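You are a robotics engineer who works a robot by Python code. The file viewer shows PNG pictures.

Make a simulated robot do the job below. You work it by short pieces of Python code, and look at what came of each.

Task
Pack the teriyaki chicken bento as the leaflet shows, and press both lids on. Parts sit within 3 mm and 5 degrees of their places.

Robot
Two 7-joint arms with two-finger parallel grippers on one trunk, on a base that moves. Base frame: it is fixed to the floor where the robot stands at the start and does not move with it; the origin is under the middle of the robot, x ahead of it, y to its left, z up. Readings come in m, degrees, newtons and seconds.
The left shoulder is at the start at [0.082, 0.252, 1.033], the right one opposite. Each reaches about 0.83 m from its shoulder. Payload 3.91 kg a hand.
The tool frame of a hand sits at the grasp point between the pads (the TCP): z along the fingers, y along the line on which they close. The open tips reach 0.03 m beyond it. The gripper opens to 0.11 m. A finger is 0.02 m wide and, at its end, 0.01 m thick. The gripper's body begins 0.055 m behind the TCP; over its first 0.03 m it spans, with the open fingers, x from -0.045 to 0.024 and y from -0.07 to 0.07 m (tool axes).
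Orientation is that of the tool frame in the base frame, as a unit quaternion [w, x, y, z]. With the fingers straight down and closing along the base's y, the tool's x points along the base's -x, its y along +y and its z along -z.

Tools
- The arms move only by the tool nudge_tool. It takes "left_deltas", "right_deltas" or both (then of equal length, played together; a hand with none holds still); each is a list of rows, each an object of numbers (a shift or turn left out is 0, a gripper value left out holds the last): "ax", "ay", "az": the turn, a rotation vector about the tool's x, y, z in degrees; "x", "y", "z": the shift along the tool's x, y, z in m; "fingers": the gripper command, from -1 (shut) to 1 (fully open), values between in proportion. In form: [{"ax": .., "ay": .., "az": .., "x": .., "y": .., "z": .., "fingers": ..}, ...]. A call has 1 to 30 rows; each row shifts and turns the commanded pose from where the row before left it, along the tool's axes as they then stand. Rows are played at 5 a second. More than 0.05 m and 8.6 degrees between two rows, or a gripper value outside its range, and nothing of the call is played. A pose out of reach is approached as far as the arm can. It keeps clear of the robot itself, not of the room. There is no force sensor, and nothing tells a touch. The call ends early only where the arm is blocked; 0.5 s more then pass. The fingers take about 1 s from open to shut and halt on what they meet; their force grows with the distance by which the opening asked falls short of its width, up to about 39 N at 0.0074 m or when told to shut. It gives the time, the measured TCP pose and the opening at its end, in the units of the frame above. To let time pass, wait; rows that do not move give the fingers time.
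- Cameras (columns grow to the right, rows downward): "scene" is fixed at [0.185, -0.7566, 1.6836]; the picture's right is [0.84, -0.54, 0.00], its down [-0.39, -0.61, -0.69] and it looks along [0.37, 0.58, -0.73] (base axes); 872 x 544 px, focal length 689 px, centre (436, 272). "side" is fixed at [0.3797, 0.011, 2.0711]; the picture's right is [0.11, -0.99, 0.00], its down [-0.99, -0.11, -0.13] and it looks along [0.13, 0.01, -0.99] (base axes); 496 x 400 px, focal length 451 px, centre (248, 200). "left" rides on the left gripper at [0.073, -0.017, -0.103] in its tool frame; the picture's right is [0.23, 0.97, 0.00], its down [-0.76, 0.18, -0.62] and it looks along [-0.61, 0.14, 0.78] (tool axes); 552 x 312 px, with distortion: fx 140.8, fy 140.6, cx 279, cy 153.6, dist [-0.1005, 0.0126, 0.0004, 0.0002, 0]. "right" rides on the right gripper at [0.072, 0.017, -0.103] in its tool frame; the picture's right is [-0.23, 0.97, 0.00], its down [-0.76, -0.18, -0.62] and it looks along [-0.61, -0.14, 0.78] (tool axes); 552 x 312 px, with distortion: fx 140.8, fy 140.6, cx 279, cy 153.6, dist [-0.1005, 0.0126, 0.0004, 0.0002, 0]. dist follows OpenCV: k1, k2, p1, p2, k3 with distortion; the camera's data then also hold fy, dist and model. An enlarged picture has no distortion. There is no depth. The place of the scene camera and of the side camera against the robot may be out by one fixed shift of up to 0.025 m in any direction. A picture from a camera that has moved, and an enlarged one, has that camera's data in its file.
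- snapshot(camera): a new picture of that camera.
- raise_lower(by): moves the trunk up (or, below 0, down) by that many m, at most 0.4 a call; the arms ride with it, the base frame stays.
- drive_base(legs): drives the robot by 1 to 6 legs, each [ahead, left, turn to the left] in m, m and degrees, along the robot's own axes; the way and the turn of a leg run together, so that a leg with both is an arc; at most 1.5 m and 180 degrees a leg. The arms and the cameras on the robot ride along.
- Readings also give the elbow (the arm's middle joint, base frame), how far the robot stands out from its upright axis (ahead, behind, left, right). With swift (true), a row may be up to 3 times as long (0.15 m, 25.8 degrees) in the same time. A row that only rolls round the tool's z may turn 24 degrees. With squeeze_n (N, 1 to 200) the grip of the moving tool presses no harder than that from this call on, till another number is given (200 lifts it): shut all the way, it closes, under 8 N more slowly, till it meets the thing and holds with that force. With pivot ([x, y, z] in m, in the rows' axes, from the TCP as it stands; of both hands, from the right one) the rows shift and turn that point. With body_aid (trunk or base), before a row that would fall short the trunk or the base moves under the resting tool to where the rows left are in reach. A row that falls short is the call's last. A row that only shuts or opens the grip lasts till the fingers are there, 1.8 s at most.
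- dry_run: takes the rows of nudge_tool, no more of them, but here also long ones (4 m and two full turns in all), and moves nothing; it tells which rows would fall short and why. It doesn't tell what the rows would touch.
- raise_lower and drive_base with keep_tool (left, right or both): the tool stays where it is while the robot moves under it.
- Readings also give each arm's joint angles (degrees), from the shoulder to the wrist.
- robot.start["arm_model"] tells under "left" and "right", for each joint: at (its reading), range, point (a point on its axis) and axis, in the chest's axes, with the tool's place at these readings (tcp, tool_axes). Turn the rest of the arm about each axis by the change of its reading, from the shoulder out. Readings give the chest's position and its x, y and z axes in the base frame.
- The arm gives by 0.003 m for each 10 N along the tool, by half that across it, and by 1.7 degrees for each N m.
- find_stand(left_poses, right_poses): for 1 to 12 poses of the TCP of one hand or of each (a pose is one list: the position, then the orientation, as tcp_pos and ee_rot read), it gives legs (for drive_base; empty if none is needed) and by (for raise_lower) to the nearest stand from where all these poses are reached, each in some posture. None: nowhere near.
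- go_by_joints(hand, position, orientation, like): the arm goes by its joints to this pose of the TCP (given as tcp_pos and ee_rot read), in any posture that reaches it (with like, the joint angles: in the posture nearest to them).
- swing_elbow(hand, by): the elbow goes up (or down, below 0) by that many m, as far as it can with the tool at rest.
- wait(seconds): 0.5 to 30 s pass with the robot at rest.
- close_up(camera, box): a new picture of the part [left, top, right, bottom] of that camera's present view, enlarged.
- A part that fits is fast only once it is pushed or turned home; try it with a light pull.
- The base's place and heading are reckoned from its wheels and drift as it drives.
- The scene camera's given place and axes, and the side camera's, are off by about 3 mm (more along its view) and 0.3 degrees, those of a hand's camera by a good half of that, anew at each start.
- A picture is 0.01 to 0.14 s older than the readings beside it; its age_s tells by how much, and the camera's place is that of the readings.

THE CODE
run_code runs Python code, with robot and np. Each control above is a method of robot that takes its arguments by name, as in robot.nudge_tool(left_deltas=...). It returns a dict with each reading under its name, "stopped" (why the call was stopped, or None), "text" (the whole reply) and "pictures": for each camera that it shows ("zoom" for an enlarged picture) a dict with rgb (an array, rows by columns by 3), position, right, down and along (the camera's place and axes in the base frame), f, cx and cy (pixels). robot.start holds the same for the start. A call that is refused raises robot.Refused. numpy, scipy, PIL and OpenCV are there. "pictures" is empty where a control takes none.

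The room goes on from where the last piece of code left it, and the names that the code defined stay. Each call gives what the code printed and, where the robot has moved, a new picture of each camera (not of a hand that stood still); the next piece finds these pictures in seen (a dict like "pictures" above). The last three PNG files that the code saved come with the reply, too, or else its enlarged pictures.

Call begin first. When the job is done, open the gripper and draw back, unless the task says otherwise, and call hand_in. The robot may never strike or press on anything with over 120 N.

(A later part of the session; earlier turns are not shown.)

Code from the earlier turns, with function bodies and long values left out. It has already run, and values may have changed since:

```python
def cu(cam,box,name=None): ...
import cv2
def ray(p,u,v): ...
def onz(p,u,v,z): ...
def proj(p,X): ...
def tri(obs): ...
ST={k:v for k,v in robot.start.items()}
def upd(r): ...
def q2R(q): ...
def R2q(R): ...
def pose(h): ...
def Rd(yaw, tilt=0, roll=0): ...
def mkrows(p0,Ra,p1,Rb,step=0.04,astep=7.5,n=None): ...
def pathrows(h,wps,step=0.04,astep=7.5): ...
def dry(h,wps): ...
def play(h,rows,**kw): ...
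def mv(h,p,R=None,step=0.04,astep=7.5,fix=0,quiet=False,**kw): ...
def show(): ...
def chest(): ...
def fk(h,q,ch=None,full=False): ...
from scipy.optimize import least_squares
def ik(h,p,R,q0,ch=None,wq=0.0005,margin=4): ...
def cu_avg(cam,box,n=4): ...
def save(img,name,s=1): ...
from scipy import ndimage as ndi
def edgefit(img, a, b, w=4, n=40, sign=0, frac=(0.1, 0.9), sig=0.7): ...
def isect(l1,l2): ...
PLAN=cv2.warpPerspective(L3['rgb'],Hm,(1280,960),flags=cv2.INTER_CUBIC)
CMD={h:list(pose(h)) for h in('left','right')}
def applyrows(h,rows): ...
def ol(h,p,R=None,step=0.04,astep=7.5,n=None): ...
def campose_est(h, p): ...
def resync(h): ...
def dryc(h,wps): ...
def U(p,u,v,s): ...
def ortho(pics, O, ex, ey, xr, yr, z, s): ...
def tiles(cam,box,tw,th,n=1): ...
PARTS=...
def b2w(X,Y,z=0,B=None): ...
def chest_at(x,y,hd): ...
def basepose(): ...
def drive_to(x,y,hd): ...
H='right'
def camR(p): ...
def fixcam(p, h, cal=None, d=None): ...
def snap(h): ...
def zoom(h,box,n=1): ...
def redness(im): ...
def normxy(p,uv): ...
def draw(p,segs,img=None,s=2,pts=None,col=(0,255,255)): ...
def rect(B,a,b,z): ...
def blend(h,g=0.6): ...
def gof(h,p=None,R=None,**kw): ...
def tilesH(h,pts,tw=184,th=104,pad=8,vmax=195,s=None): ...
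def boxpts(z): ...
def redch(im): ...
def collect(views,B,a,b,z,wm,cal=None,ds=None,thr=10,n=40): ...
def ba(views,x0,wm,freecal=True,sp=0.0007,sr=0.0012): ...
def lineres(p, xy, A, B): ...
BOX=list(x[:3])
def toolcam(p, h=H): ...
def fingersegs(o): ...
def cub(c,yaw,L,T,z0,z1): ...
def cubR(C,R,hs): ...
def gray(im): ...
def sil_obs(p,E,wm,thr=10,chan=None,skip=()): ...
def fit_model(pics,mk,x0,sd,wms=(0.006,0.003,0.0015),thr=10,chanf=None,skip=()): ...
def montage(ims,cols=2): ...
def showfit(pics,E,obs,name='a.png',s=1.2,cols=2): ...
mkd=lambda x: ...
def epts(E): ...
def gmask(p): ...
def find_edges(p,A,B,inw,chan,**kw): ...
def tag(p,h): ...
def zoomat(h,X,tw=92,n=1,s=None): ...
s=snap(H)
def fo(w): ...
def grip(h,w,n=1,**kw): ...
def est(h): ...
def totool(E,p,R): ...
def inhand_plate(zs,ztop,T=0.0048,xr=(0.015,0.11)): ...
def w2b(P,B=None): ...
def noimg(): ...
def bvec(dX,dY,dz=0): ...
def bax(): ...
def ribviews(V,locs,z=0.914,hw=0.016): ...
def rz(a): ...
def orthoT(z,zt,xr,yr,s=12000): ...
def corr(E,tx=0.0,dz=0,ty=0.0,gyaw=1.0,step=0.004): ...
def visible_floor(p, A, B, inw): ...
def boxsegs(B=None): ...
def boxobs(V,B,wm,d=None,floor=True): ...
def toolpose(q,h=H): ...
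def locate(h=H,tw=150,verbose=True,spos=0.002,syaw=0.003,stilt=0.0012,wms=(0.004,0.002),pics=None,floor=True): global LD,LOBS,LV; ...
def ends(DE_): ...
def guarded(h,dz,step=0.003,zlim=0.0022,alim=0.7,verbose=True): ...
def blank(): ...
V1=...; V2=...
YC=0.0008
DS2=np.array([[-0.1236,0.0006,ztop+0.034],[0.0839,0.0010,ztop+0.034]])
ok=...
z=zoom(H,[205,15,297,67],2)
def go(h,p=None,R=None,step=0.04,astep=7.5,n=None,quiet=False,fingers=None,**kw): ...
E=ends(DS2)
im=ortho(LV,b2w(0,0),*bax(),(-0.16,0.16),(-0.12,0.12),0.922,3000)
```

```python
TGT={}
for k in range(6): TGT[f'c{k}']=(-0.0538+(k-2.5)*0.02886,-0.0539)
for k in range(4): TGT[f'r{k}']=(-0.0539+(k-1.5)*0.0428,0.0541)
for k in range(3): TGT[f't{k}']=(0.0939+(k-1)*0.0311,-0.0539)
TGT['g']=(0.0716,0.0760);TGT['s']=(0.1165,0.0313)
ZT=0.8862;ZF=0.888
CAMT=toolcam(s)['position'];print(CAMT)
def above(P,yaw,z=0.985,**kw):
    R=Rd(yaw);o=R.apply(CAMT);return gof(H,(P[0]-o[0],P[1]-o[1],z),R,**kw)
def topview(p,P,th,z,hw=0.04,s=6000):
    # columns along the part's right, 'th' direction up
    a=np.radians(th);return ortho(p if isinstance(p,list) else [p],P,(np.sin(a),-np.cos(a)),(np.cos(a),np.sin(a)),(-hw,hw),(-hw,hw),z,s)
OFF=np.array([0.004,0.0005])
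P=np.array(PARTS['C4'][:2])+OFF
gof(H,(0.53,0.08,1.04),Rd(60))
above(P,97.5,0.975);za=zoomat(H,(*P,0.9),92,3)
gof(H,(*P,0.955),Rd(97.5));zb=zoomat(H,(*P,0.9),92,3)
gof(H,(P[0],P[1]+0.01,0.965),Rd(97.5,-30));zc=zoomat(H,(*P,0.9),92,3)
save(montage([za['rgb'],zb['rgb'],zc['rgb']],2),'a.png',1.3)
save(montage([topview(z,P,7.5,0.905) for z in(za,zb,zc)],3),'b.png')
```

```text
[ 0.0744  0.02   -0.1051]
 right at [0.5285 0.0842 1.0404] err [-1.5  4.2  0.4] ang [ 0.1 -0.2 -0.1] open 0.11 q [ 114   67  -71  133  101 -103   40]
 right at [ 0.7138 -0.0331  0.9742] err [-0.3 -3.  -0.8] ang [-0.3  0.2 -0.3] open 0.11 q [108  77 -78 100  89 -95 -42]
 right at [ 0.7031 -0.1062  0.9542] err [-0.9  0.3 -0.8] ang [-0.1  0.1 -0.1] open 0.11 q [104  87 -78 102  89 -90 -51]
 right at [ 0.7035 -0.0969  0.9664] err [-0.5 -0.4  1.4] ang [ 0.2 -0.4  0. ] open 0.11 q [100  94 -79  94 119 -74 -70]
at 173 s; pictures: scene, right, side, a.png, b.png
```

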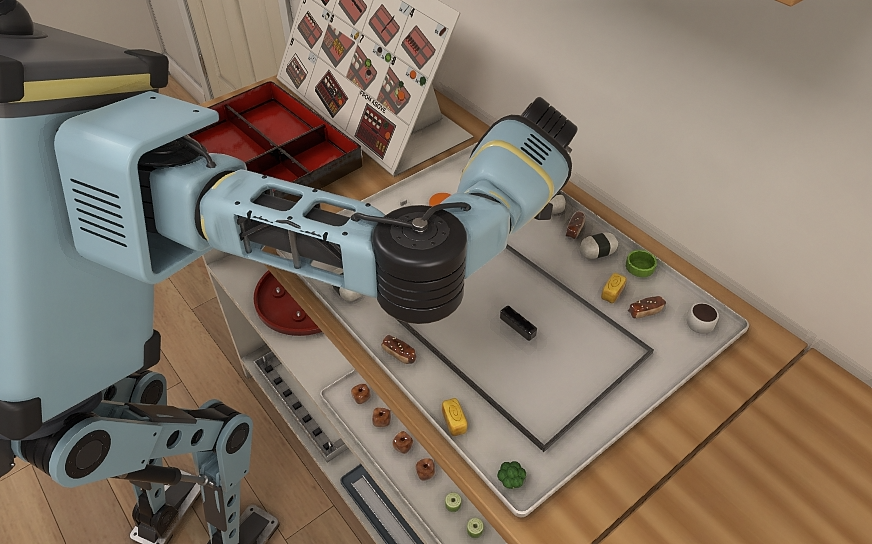

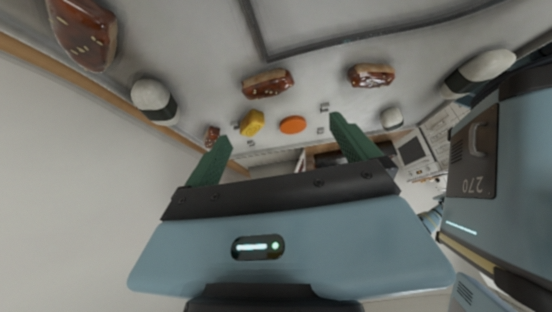

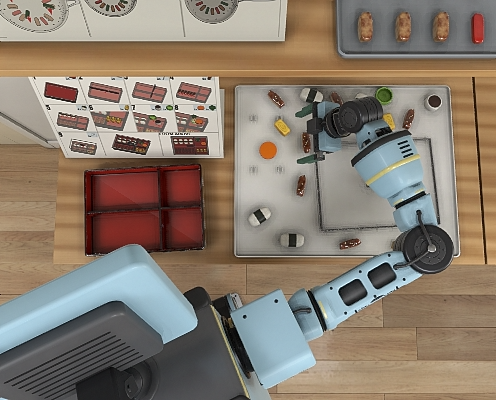

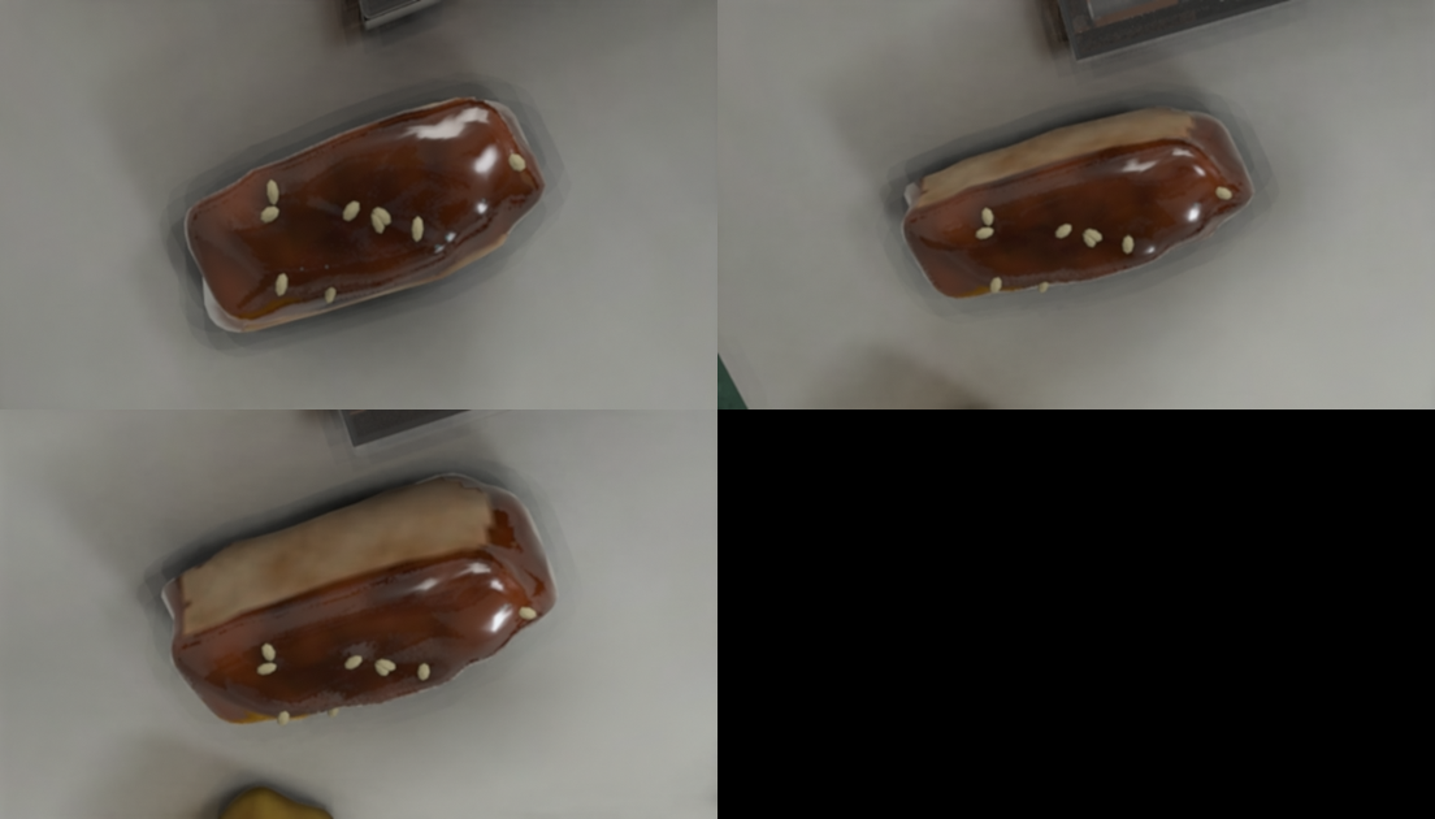

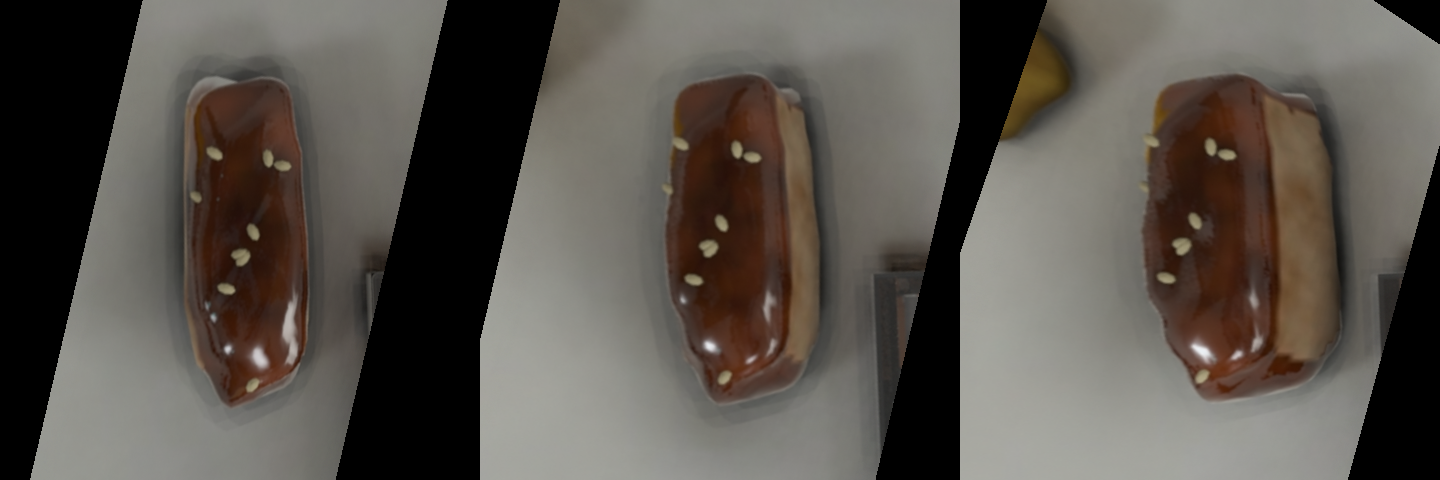

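```python
pa={'A':(282,284),'B':(269,214),'C':(272,190),'D':(330,294),'E':(351,210),'F':(380,219),'G':(418,228),'H':(517,161)}
pb={'A':(996,284),'D':(1043,287),'B':(985,233),'C':(987,216),'E':(1063,230),'F':(1092,237),'G':(1128,243),'H':(1224,192)}
pc={'A':(283,717),'D':(333,710),'B':(267,668),'C':(268,651),'E':(353,661),'F':(385,666),'G':(424,671),'H':(527,612)}
SE={}
for k in pa:
    X,r=tri([U(za,*pa[k],1.3),U(zb,pb[k][0]-717,pb[k][1],1.3),U(zc,pc[k][0],pc[k][1]-409,1.3)]);SE[k]=onz(*U(za,*pa[k],1.3),X[2]);print(k,X,r)
# part frame from the silhouette in the vertical view
im=topview(za,P,7.5,0.901,s=6000).astype(int);m=((im[...,0]-im[...,2])>18).astype(np.uint8)
m=cv2.morphologyEx(m,cv2.MORPH_CLOSE,np.ones((9,9)));m=ndi.binary_fill_holes(m);lab,n=ndi.label(m);m=lab==lab[240,240]
ys,xs=np.nonzero(m);print(xs.min(),xs.max(),ys.min(),ys.max())
def rot2(a): a=np.radians(a);return np.array([[np.cos(a),-np.sin(a)],[np.sin(a),np.cos(a)]])
# part frame: u along 'up' in the plan (blunt end), v to its left
loc={k:np.r_[rot2(-7.5)@(SE[k][:2]-P),SE[k][2]-ZT] for k in SE}
print({k:np.round(v*1000,1).tolist() for k,v in loc.items()})
# compare with the plan: average the six drawn pieces
cx=[642.5+TGT[f'c{k}'][0]*3828 for k in range(6)];cy=482.5+0.0539*3812
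av=np.mean([cv2.warpAffine(PLAN.astype(np.float32),np.array([[6/3.828,0,240-c*6/3.828],[0,6/3.812,240-cy*6/3.812]]),(480,480),flags=cv2.INTER_CUBIC) for c in cx],0)
av=np.clip(av*2.6,0,255).astype(np.uint8)
cs,_=cv2.findContours(m.astype(np.uint8),cv2.RETR_EXTERNAL,cv2.CHAIN_APPROX_NONE);ov=av.copy()
cv2.drawContours(ov,cs,-1,(0,255,255),1,offset=(-6,0))
for k,v in loc.items(): cv2.circle(ov,(int(240-v[1]*6000-6),int(240-v[0]*6000)),3,(0,255,0),-1)
save(montage([av,ov]),'a.png',1.3)
```

```text
A [ 0.718  -0.1005  0.9093] [0.0007, 0.0003, 0.0006]
B [ 0.7185 -0.1092  0.9085] [0.0006, 0.0003, 0.0005]
C [ 0.7177 -0.1119  0.9084] [0.0007, 0.0004, 0.0006]
D [ 0.7108 -0.0983  0.9073] [0.0007, 0.0004, 0.0006]
E [ 0.7063 -0.1084  0.9086] [0.0007, 0.0003, 0.0006]
F [ 0.702  -0.1069  0.9087] [0.0006, 0.0003, 0.0005]
G [ 0.6965 -0.1053  0.9089] [0.0007, 0.0003, 0.0006]
H [ 0.6813 -0.1116  0.9073] [0.0007, 0.0003, 0.0006]
182 309 77 410
{'A': [14.0, 4.2, 23.1], 'B': [13.4, -4.5, 22.3], 'C': [12.2, -7.1, 22.2], 'D': [7.1, 7.2, 21.1], 'E': [1.3, -2.2, 22.4], 'F': [-2.7, -0.2, 22.5], 'G': [-8.1, 2.2, 22.7], 'H': [-23.9, -2.1, 21.1]}
at 173 s; pictures: a.png
```

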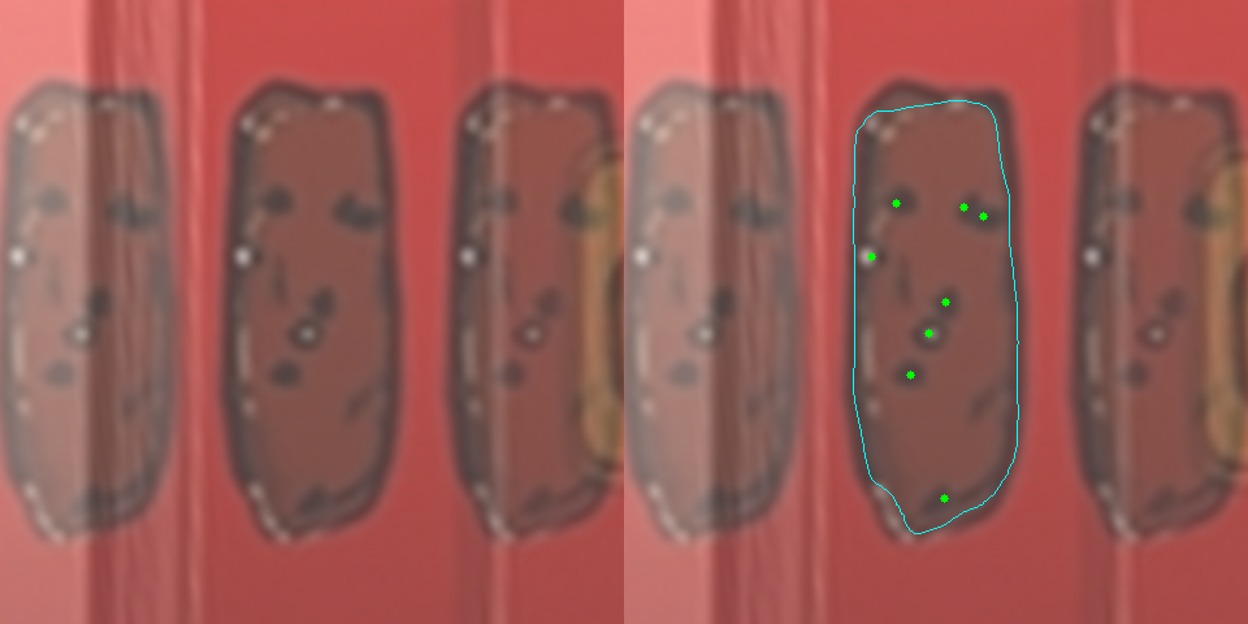

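```python
from scipy.optimize import minimize
SEED=np.array([v+[-0.0001,0.00085,0] for v in loc.values()])
def place3(T,x,z0):
    return np.c_[T[:,:2]@rot2(x[2]).T+np.array(x[:2]),T[:,2]+z0]
def seedmap(p,X):
    sc=p['f']/((X-p['position'])@p['along'])*0.001  # px per mm
    im=p['rgb'].astype(np.float32);g=im[...,1]-1.5*np.maximum(im[...,2]-0.80*im[...,1],0)
    k=cv2.getStructuringElement(cv2.MORPH_ELLIPSE,(int(4.5*sc)|1,int(4.5*sc)|1))
    return np.clip(cv2.morphologyEx(g,cv2.MORPH_TOPHAT,k),0,70),sc
def fitpts(p,T,x0,z0,mapf,rng=0.006,arng=12,blurs=(0.9,0.5)):
    m,sc=mapf(p,np.r_[x0[:2],z0+T[:,2].mean()]);x0=np.array(x0,float)
    ms=[cv2.GaussianBlur(m,(0,0),b*sc) for b in blurs]
    def sc_(x,M):
        uv=proj(p,place3(T,x,z0));return ndi.map_coordinates(M,[uv[:,1],uv[:,0]],order=1).mean()
    g=np.arange(-rng,rng+1e-6,0.0008);DX,DY=[a.ravel() for a in np.meshgrid(g,g)];best=(-1,None)
    for a in np.arange(-arng,arng+.1,2.0):
        B=place3(T,x0+[0,0,a],z0);Q=B[None]+np.c_[DX,DY,0*DX][:,None]
        uv=proj(p,Q.reshape(-1,3));v=ndi.map_coordinates(ms[0],[uv[:,1],uv[:,0]],order=1).reshape(len(DX),-1)
        v=np.sqrt(v).mean(1);i=v.argmax()
        if v[i]>best[0]: best=(v[i],x0+[DX[i],DY[i],a])
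    S_=np.array([1e-3,1e-3,2.]);r=minimize(lambda d:-sc_(best[1]+d*S_,ms[1]),np.zeros(3),method='Nelder-Mead',options=dict(initial_simplex=np.vstack([np.zeros(3),np.eye(3)*0.4]),xatol=0.02,fatol=0.01))
    return best[1]+r.x*S_,-r.fun
def rrect(L,W,z,r=0.004,n=5):
    pts=[]
    for (sx,sy,a0) in[(1,1,0),(-1,1,90),(-1,-1,180),(1,-1,270)]:
        for a in np.radians(np.linspace(a0,a0+90,n)): pts.append((sx*(L/2-r)+r*np.cos(a),sy*(W/2-r)+r*np.sin(a),z))
    return np.array(pts+pts[:1])
KIND={'c':dict(T=SEED,mapf=seedmap,L=0.0575,W=0.021,Hh=0.022,out=rrect(0.0575,0.021,0.017))}
def fitpart(kind,p,x0,z0,**kw):
    K=KIND[kind]
    if 'fit' in K: return K['fit'](p,x0,z0,**kw)
    return fitpts(p,K['T'],x0,z0,K['mapf'],**kw)
def drawpart(kind,p,x,z0,s=1.0,gain=1.5):
    K=KIND[kind];q=dict(p);q['rgb']=np.clip(p['rgb']*float(gain),0,255).astype(np.uint8)
    img=draw(q,[place3(K['out'],x,z0)],s=s)
    if 'T' in K:
        for uv in proj(p,place3(K['T'],x,z0)): cv2.circle(img,tuple(np.round(((uv+.5)*s-.5)*16).astype(int)),20,(0,255,0),-1,cv2.LINE_AA,4)
    return img
def yawof(R): v=R.apply([-1,0,0]);return np.degrees(np.arctan2(v[1],v[0]))
def wrap(a): return (a+180)%360-180
def look(kind,x0,z0,tw=92,**kw):
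    p=zoomat(H,np.r_[x0[:2],z0+KIND[kind]['Hh']*0.7],tw,2);x,sc=fitpart(kind,p,x0,z0,**kw)
    IMS.append(drawpart(kind,p,x,z0));return x,sc,p
def rel(x,p):
    # part pose relative to the tool of picture p: (tool x, tool y, yaw of part - yaw of tool)
    tp,tR=toolpose(p);ya=yawof(tR);d=rot2(-ya)@(np.array(x[:2])-tp[:2]);return np.array([-d[0],d[1],wrap(x[2]-ya)])
def unrel(r,tp,ya):
    return np.r_[np.array(tp[:2])+rot2(ya)@np.array([-r[0],r[1]]),ya+r[2]]
def toolfor(x,r):
    ya=x[2]-r[2];return np.array(x[:2])-rot2(ya)@np.array([-r[0],r[1]]),ya
def fr(v): return '(%.1f,%.1f,%.1f)'%(v[0]*1000,v[1]*1000,v[2])
def shift(dxy,dz=0,dyaw=0,**kw): return go(H,CMD[H][0]+np.r_[dxy,dz],rz(dyaw)*CMD[H][1],**kw)
def approach(kind,x0,want,opening,z0=ZT,zh=0.962,rng=0.007,arng=14):
    # hover over the part; want = its pose relative to the tool
    xy,ya=toolfor(x0,want);gof(H,(*xy,zh),Rd(ya),fingers=fo(opening),step=0.03,quiet=True);grip(H,opening,2)
    x,sc,p=look(kind,x0,z0,rng=rng,arng=arng);r=rel(x,p);print('seen',fr(x),'score %.1f'%sc,'rel',fr(r))
    return x,r,p
IMS=[]
WANT=np.array([0,YC,-90.])
x0=np.r_[P+rot2(7.5)@[0,-0.001],7.5]
gof(H,(*P,0.975),Rd(97.5))
xc,rc,pc_=approach('c',x0,WANT,0.072)
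save(montage(IMS),'a.png')
```

```text
right at [ 0.7033 -0.1073  0.9748] err [-0.7 -0.8 -0.2] ang [ 0.2 -0.2 -0.1] open 0.11 q [102  88 -73 102  90 -93 -51]
seen (704.9,-106.7,7.4) score 57.1 rel (0.1,-0.9,-89.9)
at 176 s; pictures: scene, right, side, a.png
```

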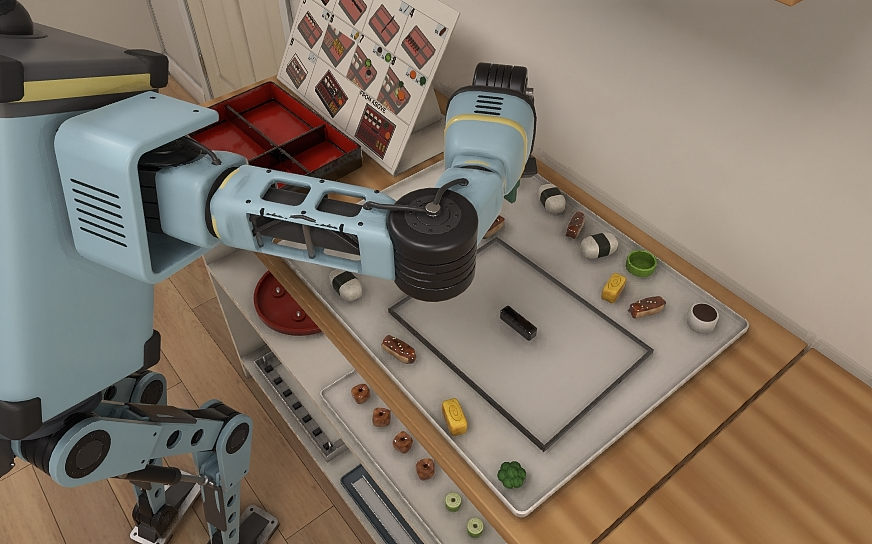

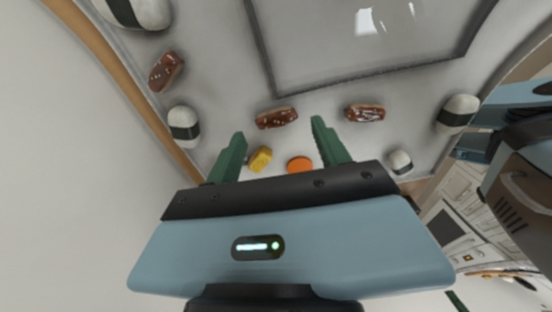

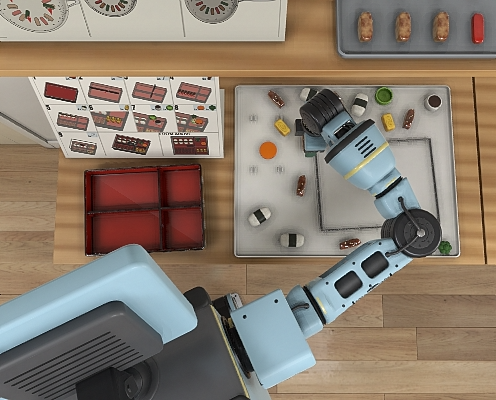

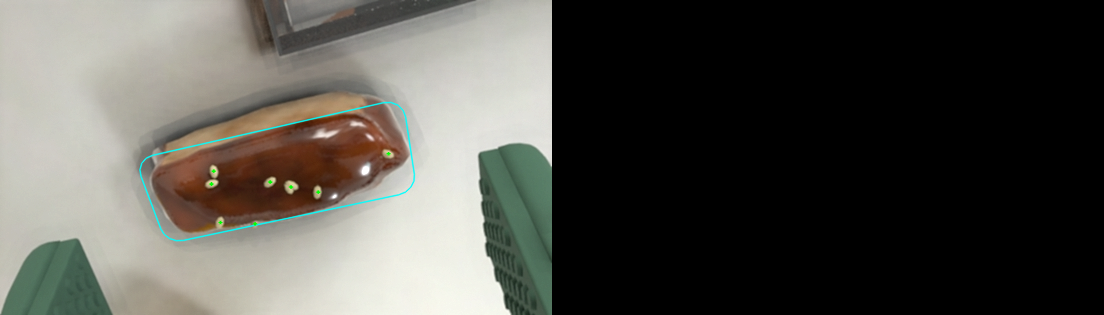

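```python
HOLD={}
def centre(x,p,want,dz=0,step=0.012):
    tp,tR=toolpose(p);xy,ya=toolfor(x,want);dy=wrap(ya-yawof(tR))
    return shift(xy-tp[:2],dz,dy if abs(dy)>0.4 else 0,step=step,quiet=True)
def grab(kind,x,p,want,zg=0.9225,z0=ZT,force=8,lift=0.985):
    tp,_=toolpose(p)
    ok=centre(x,p,want,dz=zg-0.5*(tp[2]+CMD[H][0][2]))
    x1,sc,p1=look(kind,x,z0,rng=0.004,arng=4);r1=rel(x1,p1);print('down',fr(r1),'score %.1f'%sc,'z %.4f'%toolpose(p1)[0][2],'cmd %.4f'%CMD[H][0][2])
    if not ok or abs(r1[0]-want[0])>0.003 or abs(r1[1]-want[1])>0.004: print('not gripped');return False
    if abs(r1[0]-want[0])>0.0012 or abs(r1[1]-want[1])>0.0015: centre(x1,p1,want)
    o=grip(H,0.0,3,squeeze_n=force)
    x2,sc,p2=look(kind,x1,z0,rng=0.005,arng=12);r2=rel(x2,p2);zt=(2*toolpose(p2)[0][2]+toolpose(p1)[0][2]+CMD[H][0][2])/4
    print('shut',o,fr(r2),'score %.1f'%sc)
    HOLD.update(kind=kind,r=r2,dz=zt-z0,open=o)
    go(H,CMD[H][0]+[0,0,0.01],step=0.005,quiet=True)
    gof(H,np.r_[CMD[H][0][:2],lift],step=0.02,quiet=True)
    inhand();return True
def inhand(rng=0.003,arng=8):
    s=snap(H);tp,tR=toolpose(s);x0=unrel(HOLD['r'],tp,yawof(tR))
    x,sc,p=look(HOLD['kind'],x0,tp[2]-HOLD['dz'],rng=rng,arng=arng);r=rel(x,p)
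    print('in hand',fr(r),'score %.1f'%sc,'open',ST[H+'_opening']);HOLD['r']=r;HOLD['sc']=sc;return r
IMS=[]
grab('c',xc,pc_,WANT)
save(montage(IMS),'a.png')
```

```text
down (-0.2,1.4,-90.2) score 53.5 z 0.9236 cmd 0.9225
shut 0.0573 (-0.3,0.8,-90.8) score 49.6
in hand (-0.1,0.8,-90.8) score 49.8 open 0.0573
at 181 s; pictures: scene, right, side, a.png
```

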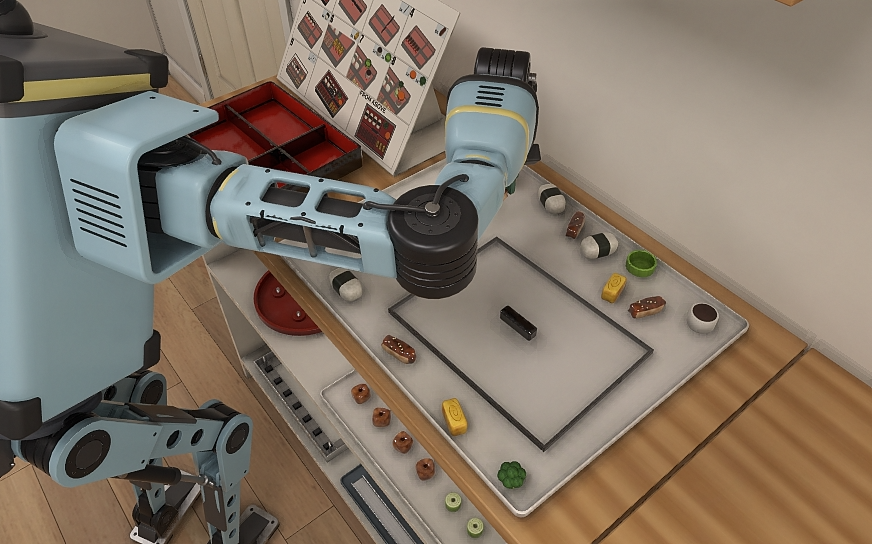

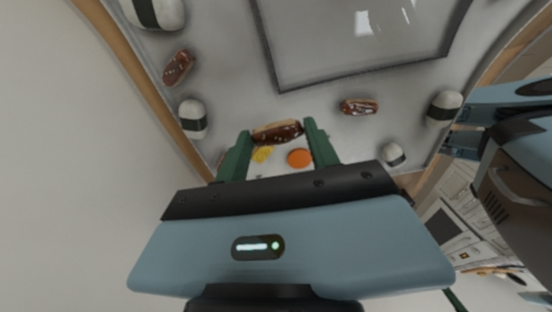

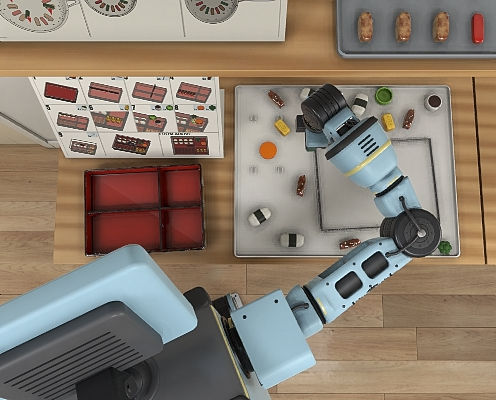

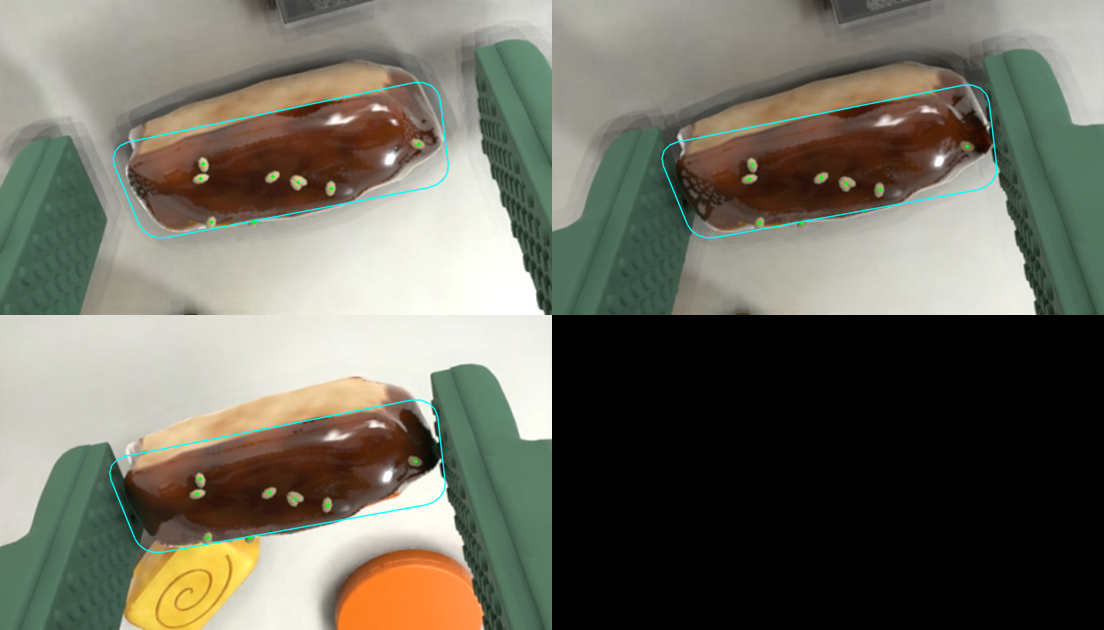

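```python
def tgtpose(name,th=0): return np.r_[b2w(*TGT[name])[:2],BOX[2]+th]
def berr(x,name,th=0):
    b=w2b(np.r_[x[:2],0]);return np.array([b[0]-TGT[name][0],b[1]-TGT[name][1],wrap(x[2]-BOX[2]-th)])
def via(wps,step=0.035):
    for P,R in wps:
        if not gof(H,P,R,step=step,quiet=True): return False
    return True
def aim(name,th=0,dz=None,zpart=None,tol=0.0005,**kw):
    tp,tR=locate(verbose=False,**kw);x=unrel(HOLD['r'],tp,yawof(tR));e=berr(x,name,th);zb=tp[2]-HOLD['dz']
    print('aim',fr(e),'bottom %.4f'%zb,'d',np.round(LD[:3]*1000,1))
    xy,ya=toolfor(tgtpose(name,th),HOLD['r']);dy=wrap(ya-yawof(tR))
    return e,xy-tp[:2],(dy if abs(dy)>0.5 else 0),zb
def setdown(name,th=0,zfloor=ZF,extra=0.008,zup=0.975,press=0.0003):
    inhand()
    e,d,dy,zb=aim(name,th)
    if np.abs(e[:2]).max()>0.008: print('far off');return False
    if not shift(d,0.93-zb if zb>0.935 else 0,dy,quiet=True): return False
    e,d,dy,zb=aim(name,th)
    if not shift(d*0.8,zfloor+0.005-zb,dy,step=0.01,quiet=True): return False
    for i in range(3):
        e,d,dy,zb=aim(name,th)
        if np.abs(e[:2]).max()<0.0007: break
        shift(d*0.8,0,dy,quiet=True)
    shift(d*0.0,zfloor-press-zb,0,step=0.003,quiet=True)
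    e,d,dy,zb=aim(name,th)
    if zb>zfloor+0.0007: shift([0,0],zfloor-zb,0,quiet=True);e,d,dy,zb=aim(name,th)
    inhand()
    o=HOLD['open'];grip(H,o+extra,3)
    go(H,CMD[H][0]+[0,0,0.012],step=0.006,quiet=True)
    gof(H,np.r_[CMD[H][0][:2],zup],step=0.02,quiet=True)
    return True
RES={}
def check(name,th=0,z0=ZF,kind=None,loc_=True,**kw):
    kind=kind or name[0]
    if loc_: locate(verbose=False)
    p=zoomat(H,b2w(*TGT[name],z0+0.015),92,2);p=fixcam(p,H,None,LD)
    x,sc=fitpart(kind,p,tgtpose(name,th),z0,**kw);e=berr(x,name,th);RES[name]=e;IMS.append(drawpart(kind,p,tgtpose(name,th),z0))
    print('RESULT',name,fr(e),'score %.1f'%sc);return e
def tobox(name,th=0,zh=0.975):
    xy,ya=toolfor(tgtpose(name,th),HOLD['r']);p=CMD[H][0];R=Rd(ya);wps=[]
    if p[1]<0.1:
        if p[0]>0.58 and p[1]>-0.06: wps.append(((0.56,min(p[1],-0.02),0.995),CMD[H][1]))
        wps.append(((0.53,0.04,0.995),None))
    wps.append(((*xy,0.995),R));wps.append(((*xy,zh),R))
    return route(wps)
def route(wps,step=0.035):
    # fills in missing orientations so that the wrist never turns the wrong way round
    ya0=yawof(CMD[H][1]);ya1=yawof(wps[-1][1]);q7=ST[H+'_joint angles'][6]
    # predicted joint 7 at the end for the two ways round
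    q,e,a=ik(H,np.array(wps[-1][0]),wps[-1][1],np.r_[ST[H+'_joint angles'][:6],0],wq=0.01,margin=0)
    base=q7+ya0;az=lambda P:np.degrees(np.arctan2(P[1]-SH()[1],P[0]-SH()[0]))
    out=[];p=CMD[H][0];L=np.cumsum([np.linalg.norm(np.array(b[0])-np.array(a[0])) for a,b in zip([(p,)]+wps[:-1],wps)])
    d=wrap(ya1-ya0);est7=lambda d:q7-d+0.95*wrap(az(wps[-1][0])-az(p))
    d=min([d,d+360,d-360],key=lambda d:abs(est7(d)-q[6]))
    for (P,R),l in zip(wps,L):
        out.append((np.array(P,float),ya0+d*min(1,l/max(L[-2] if len(L)>1 and abs(wps[-1][0][2]-wps[-2][0][2])>0.9*(L[-1]-L[-2]) else L[-1],1e-6))))
    full=[];ya=ya0
    for P,y1 in out:
        n=int(abs(y1-ya)//120)+1
        for i in range(1,n+1): full.append((p+(P-p)*i/n,Rd(ya+(y1-ya)*i/n)))
        p,ya=P,y1
    pp,R=CMD[H];rows=[]
    for P,R1 in full: rows+=mkrows(pp,R,P,R1,0.1,25);pp,R=P,R1
    t=robot.dry_run(right_deltas=rows[:30])['text']
    if not t.startswith('every'): print('ROUTE:',t);return False
    return via(full,step)
def SH(): return fk(H,ST[H+'_joint angles'],full=True)[2][1]
IMS=[]
if tobox('c0') and setdown('c0'): check('c0')
save(montage(IMS),'a.png')
```

```text
in hand (-0.3,0.8,-90.7) score 57.2 open 0.0573
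aim (-1.0,1.8,0.5) bottom 0.9396 d [ 0.4  1.1 -0.2]
aim (0.2,-1.0,0.0) bottom 0.9287 d [-0.4  0.3 -0.6]
aim (1.7,-1.2,0.0) bottom 0.8923 d [0.1 0.7 0. ]
aim (0.3,-0.1,0.0) bottom 0.8929 d [ 0.3 -0.6 -0.8]
aim (0.4,-0.1,-0.0) bottom 0.8885 d [ 0.7  1.7 -0.2]
in hand (-0.4,0.7,-90.3) score 63.2 open 0.0573
RESULT c0 (-0.1,0.1,0.2) score 64.6
at 192 s; pictures: scene, right, side, a.png
```

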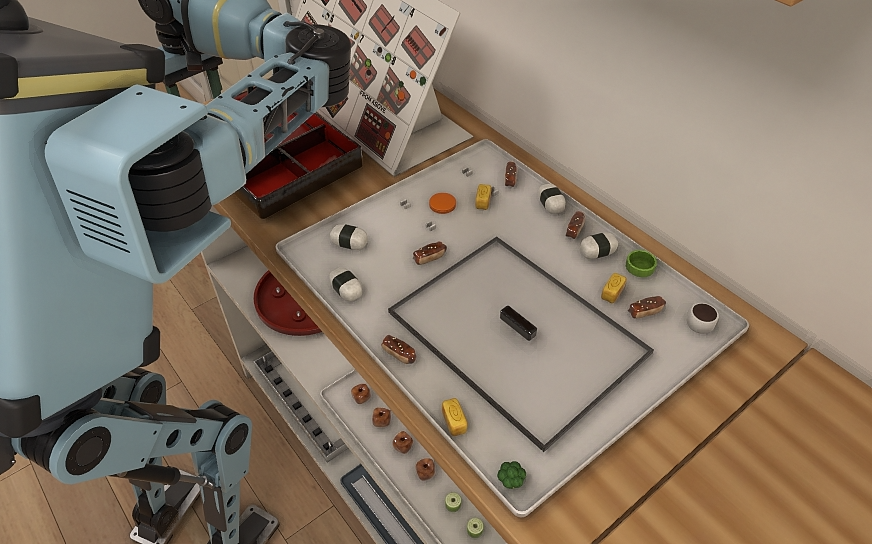

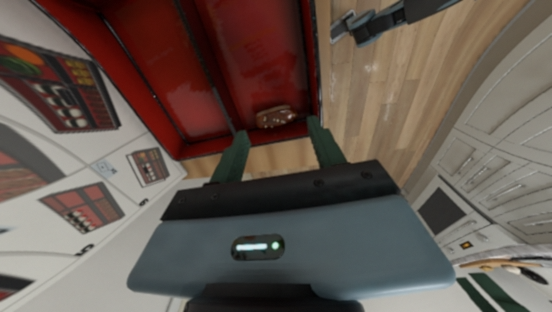

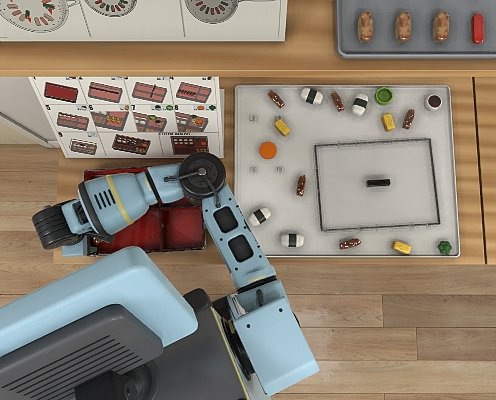

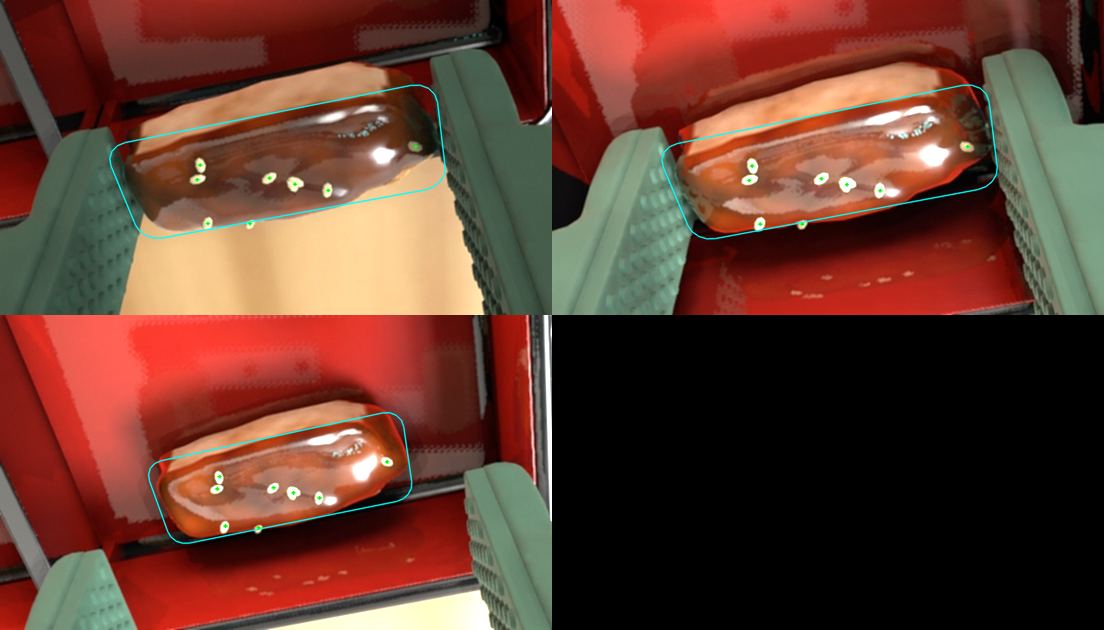

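```python
route([(np.r_[CMD[H][0][:2],1.0],None),((0.53,0.04,1.0),None),((0.72,-0.10,1.0),Rd(6))])
farpts=np.array([(x_,y_,0.89) for x_ in(0.78,0.93) for y_ in np.linspace(0.06,-0.3,8)])
W1=tilesH(H,farpts)
gof(H,(0.80,-0.12,0.99),Rd(6,12),quiet=True)
W2=tilesH(H,farpts)
a=np.radians(6.3);ex=(np.sin(a),-np.cos(a));ey=(np.cos(a),np.sin(a))
ims=[ortho(W,(0.84,-0.12),ex,ey,(-0.2,0.2),(-0.07,0.10),0.896,2500) for W in(W1,W2)]
for im in ims:
    for k in range(-6,10,2): im[int((0.10-k*0.01)*2500),::8]=(0,255,255)
save(montage(ims,1),'a.png')
```

```text
at 198 s; pictures: scene, right, side, a.png
```

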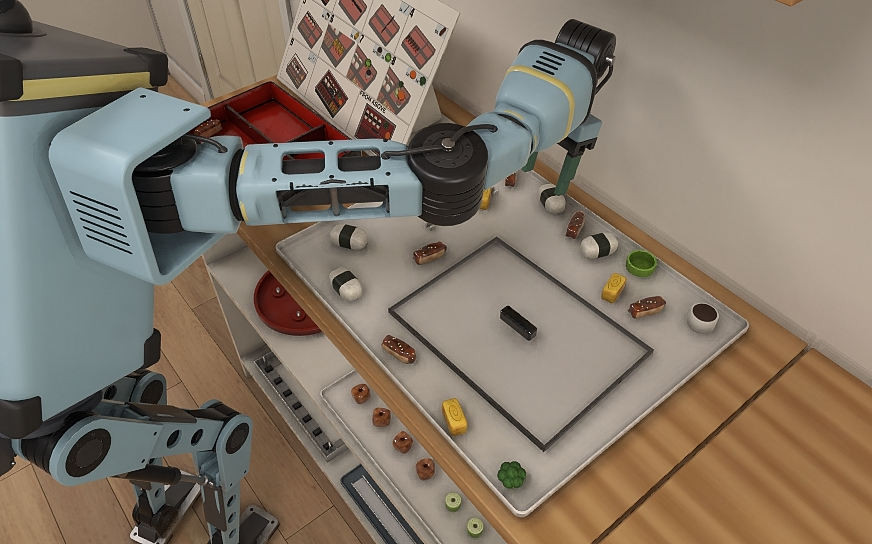

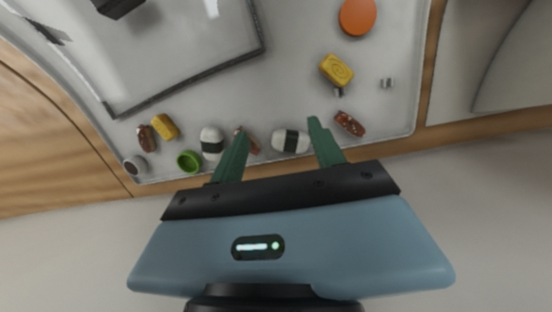

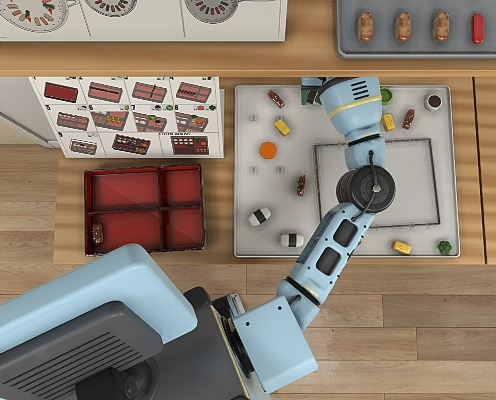

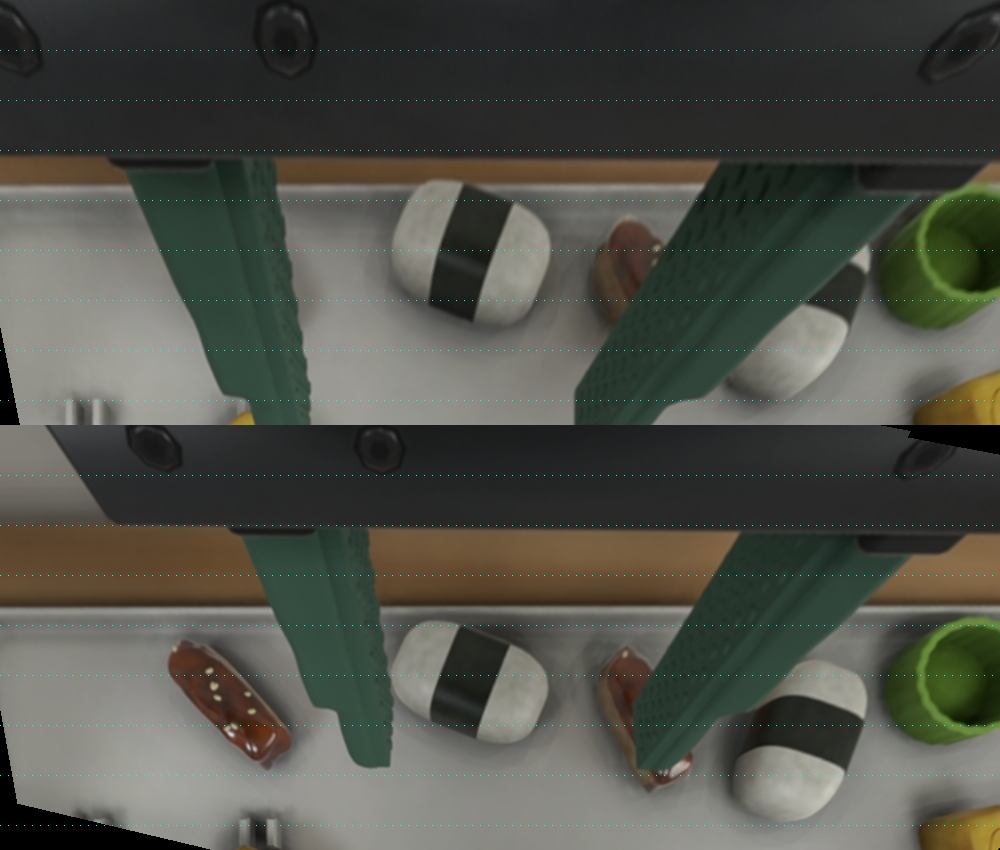

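```python
A=np.array([0.54,-0.519,0.894]);B=A+0.2*np.array([*ey,0]);inw=np.array([-ex[0],-ex[1],0])
def bl(im): return im[...,2].astype(np.float32)
ob=[]
for p in V1+V2:
    uv=find_edges(p,A,B,inw,bl(p['rgb']),wm=0.012,n=30,thr=30)
    if len(uv)>3: ob.append((p,normxy(p,uv)))
def mk(v): d=inw*v[0]+[0,0,v[1]];return A+d-inw*v[2],B+d+inw*v[2]
f=lambda v:np.concatenate([lineres(p,xy,*mk(v)) for p,xy in ob])
v=least_squares(f,[0,0,0],loss='cauchy',f_scale=0.0005,x_scale=1e-3).x;print('rim',mk(v),[len(o[1]) for o in ob],np.median(np.abs(f(v))))
s=snap(H)
for uv in[(440,146),(410,151),(130,198),(60,209)]:
    X=onz(s,*uv,0.882);print(X,'wall offset',(X[:2]-[0.84,-0.12])@ey)
z=zoom(H,[370,110,490,178]);save(draw(z,[(np.r_[np.array([0.84,-0.12])+d*np.array(ey)-0.3*np.array(ex),0.882],np.r_[np.array([0.84,-0.12])+d*np.array(ey),0.882]) for d in(0.06,0.07,0.08)],s=1.5),'a.png')
```

```text
rim (array([ 0.5397, -0.5163,  0.8966]), array([ 0.7385, -0.4945,  0.8966])) [30, 30, 7, 17, 19] 2.361394247559502e-05
[0.8768 0.1777 0.882 ] wall offset 0.06925648147524378
[0.8815 0.1149 0.882 ] wall offset 0.06704495008003429
[ 0.9584 -0.5584  0.882 ] wall offset 0.06956887913194203
[ 1.0016 -0.9199  0.882 ] wall offset 0.07279785020115274
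at 198 s; pictures: a.png
```

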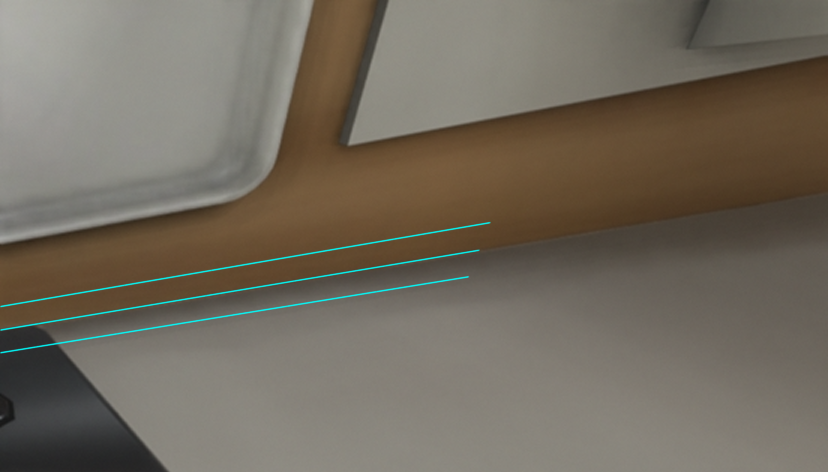

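```python
def ppose(k,dth=0): 
    v=PARTS[k];return np.array([v[0]+OFF[0],v[1]+OFF[1],wrap(v[2]+dth)])
def tohover(x0,want,zh=0.985):
    xy,ya=toolfor(x0,want);p=CMD[H][0];wps=[]
    if p[2]<zh-0.005: wps.append((np.r_[p[:2],zh],None))
    if p[1]>0.1:
        wps=[(np.r_[p[:2],0.995],None),((0.53,0.04,0.995),None)]
        if xy[0]>0.6 and xy[1]>-0.06: wps.append(((0.60,-0.03,0.995),None))
    wps.append(((*xy,zh),Rd(ya)));return route(wps)
def stage(xt,extra=0.014,z0=ZT):
    xy,ya=toolfor(xt,HOLD['r'])
    if not route([((*xy,0.985),Rd(ya))]): return False
    inhand()
    gof(H,(*xy,z0+HOLD['dz']+0.006),step=0.02,quiet=True);z=est(H)[2]
    shift([0,0],z0+HOLD['dz']-0.0003-z,step=0.003,quiet=True)
    grip(H,HOLD['open']+extra,3)
    go(H,CMD[H][0]+[0,0,0.012],step=0.006,quiet=True);gof(H,np.r_[CMD[H][0][:2],0.975],step=0.02,quiet=True);return True
STG=np.array([0.682,-0.094,7.5])
WW=np.array([0,YC,180.])
IMS=[];x0=ppose('C1',180)
if tohover(x0,WW):
    xc,rc,pc_=approach('c',x0,WW,0.04)
    if grab('c',xc,pc_,WW): stage(STG)
save(montage(IMS,3),'a.png',0.8)
```

```text
seen (815.3,-14.5,-132.4) score 58.9 rel (-3.2,0.5,-177.2)
down (0.4,1.3,-179.9) score 55.5 z 0.9209 cmd 0.9227
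shut 0.0206 (0.8,0.5,179.5) score 47.6
in hand (0.5,0.5,179.6) score 46.3 open 0.0206
in hand (0.4,0.6,179.7) score 48.1 open 0.0206
at 217 s; pictures: scene, right, side, a.png
```

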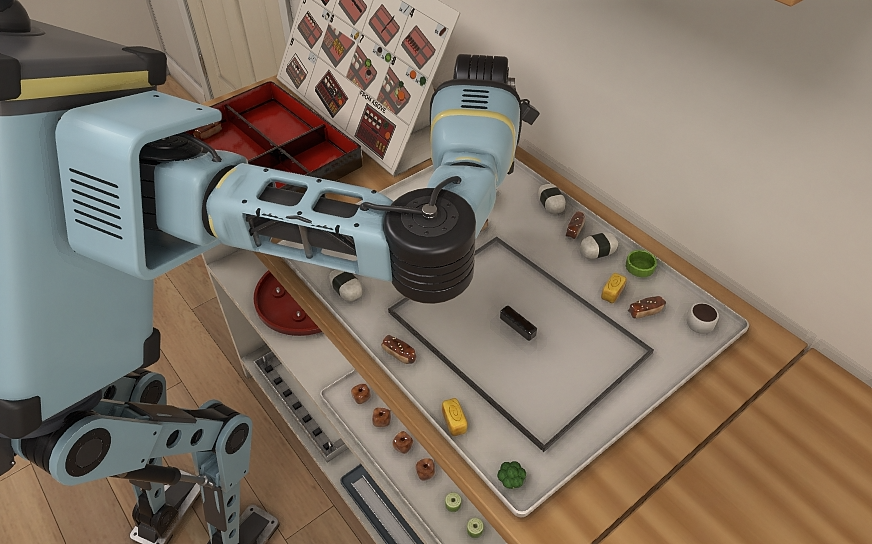

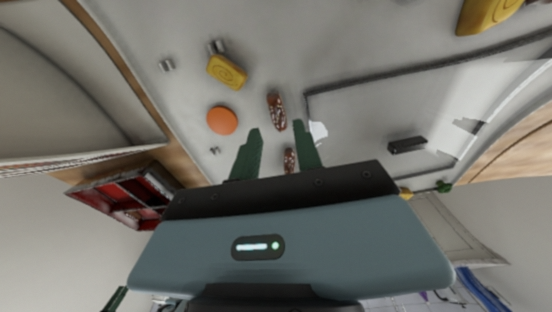

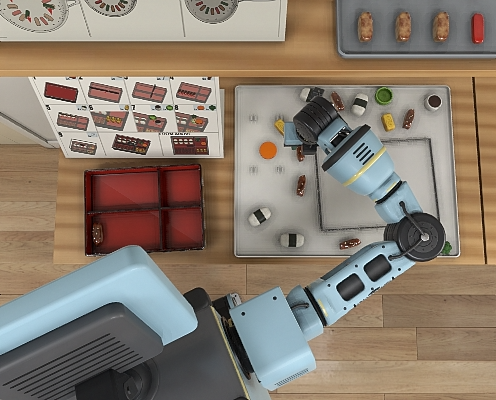

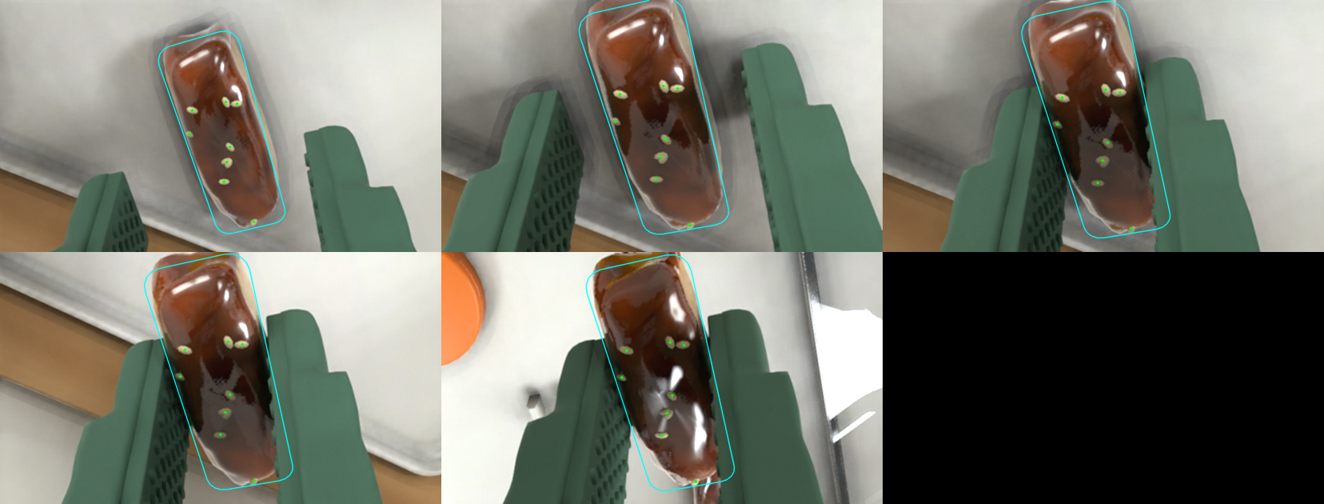

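```python
def pickplace(kind,x0,name,opening,want=None,th=0,minsc=30,**kw):
    want=WANT if want is None else want
    if not tohover(x0,want): return False
    xc,rc,pc_=approach(kind,x0,want,opening)
    if not grab(kind,xc,pc_,want,**kw): return False
    if abs(HOLD['open']-KIND[kind]['L'])>0.003 or HOLD['sc']<minsc: print('odd grip');return False
    if not(tobox(name,th) and setdown(name,th)): return False
    check(name,th);return True
IMS=[]
pickplace('c',STG,'c1',0.072)
save(montage(IMS,4),'a.png',0.6)
```

```text
seen (681.8,-94.0,6.7) score 57.8 rel (-0.9,3.3,-90.7)
down (-1.5,1.2,-90.2) score 54.0 z 0.9239 cmd 0.9221
shut 0.0569 (0.3,0.8,-90.2) score 53.3
in hand (0.4,0.8,-90.0) score 52.9 open 0.0569
in hand (0.4,0.6,-89.9) score 62.6 open 0.0569
aim (1.1,-1.4,0.0) bottom 0.9359 d [ 0.3  0.4 -0.7]
aim (1.3,1.1,0.1) bottom 0.9307 d [ 0.2  0.2 -1. ]
aim (-0.0,0.1,0.1) bottom 0.8945 d [ 0.2  0.9 -0.4]
aim (-0.1,-0.1,0.1) bottom 0.8887 d [-0.8  0.3 -0.3]
aim (-0.0,0.0,0.1) bottom 0.8886 d [-0.9  0.2 -0.5]
in hand (0.3,0.7,-90.0) score 62.5 open 0.0569
RESULT c1 (-0.8,0.3,0.1) score 64.9
at 237 s; pictures: scene, right, side, a.png
```

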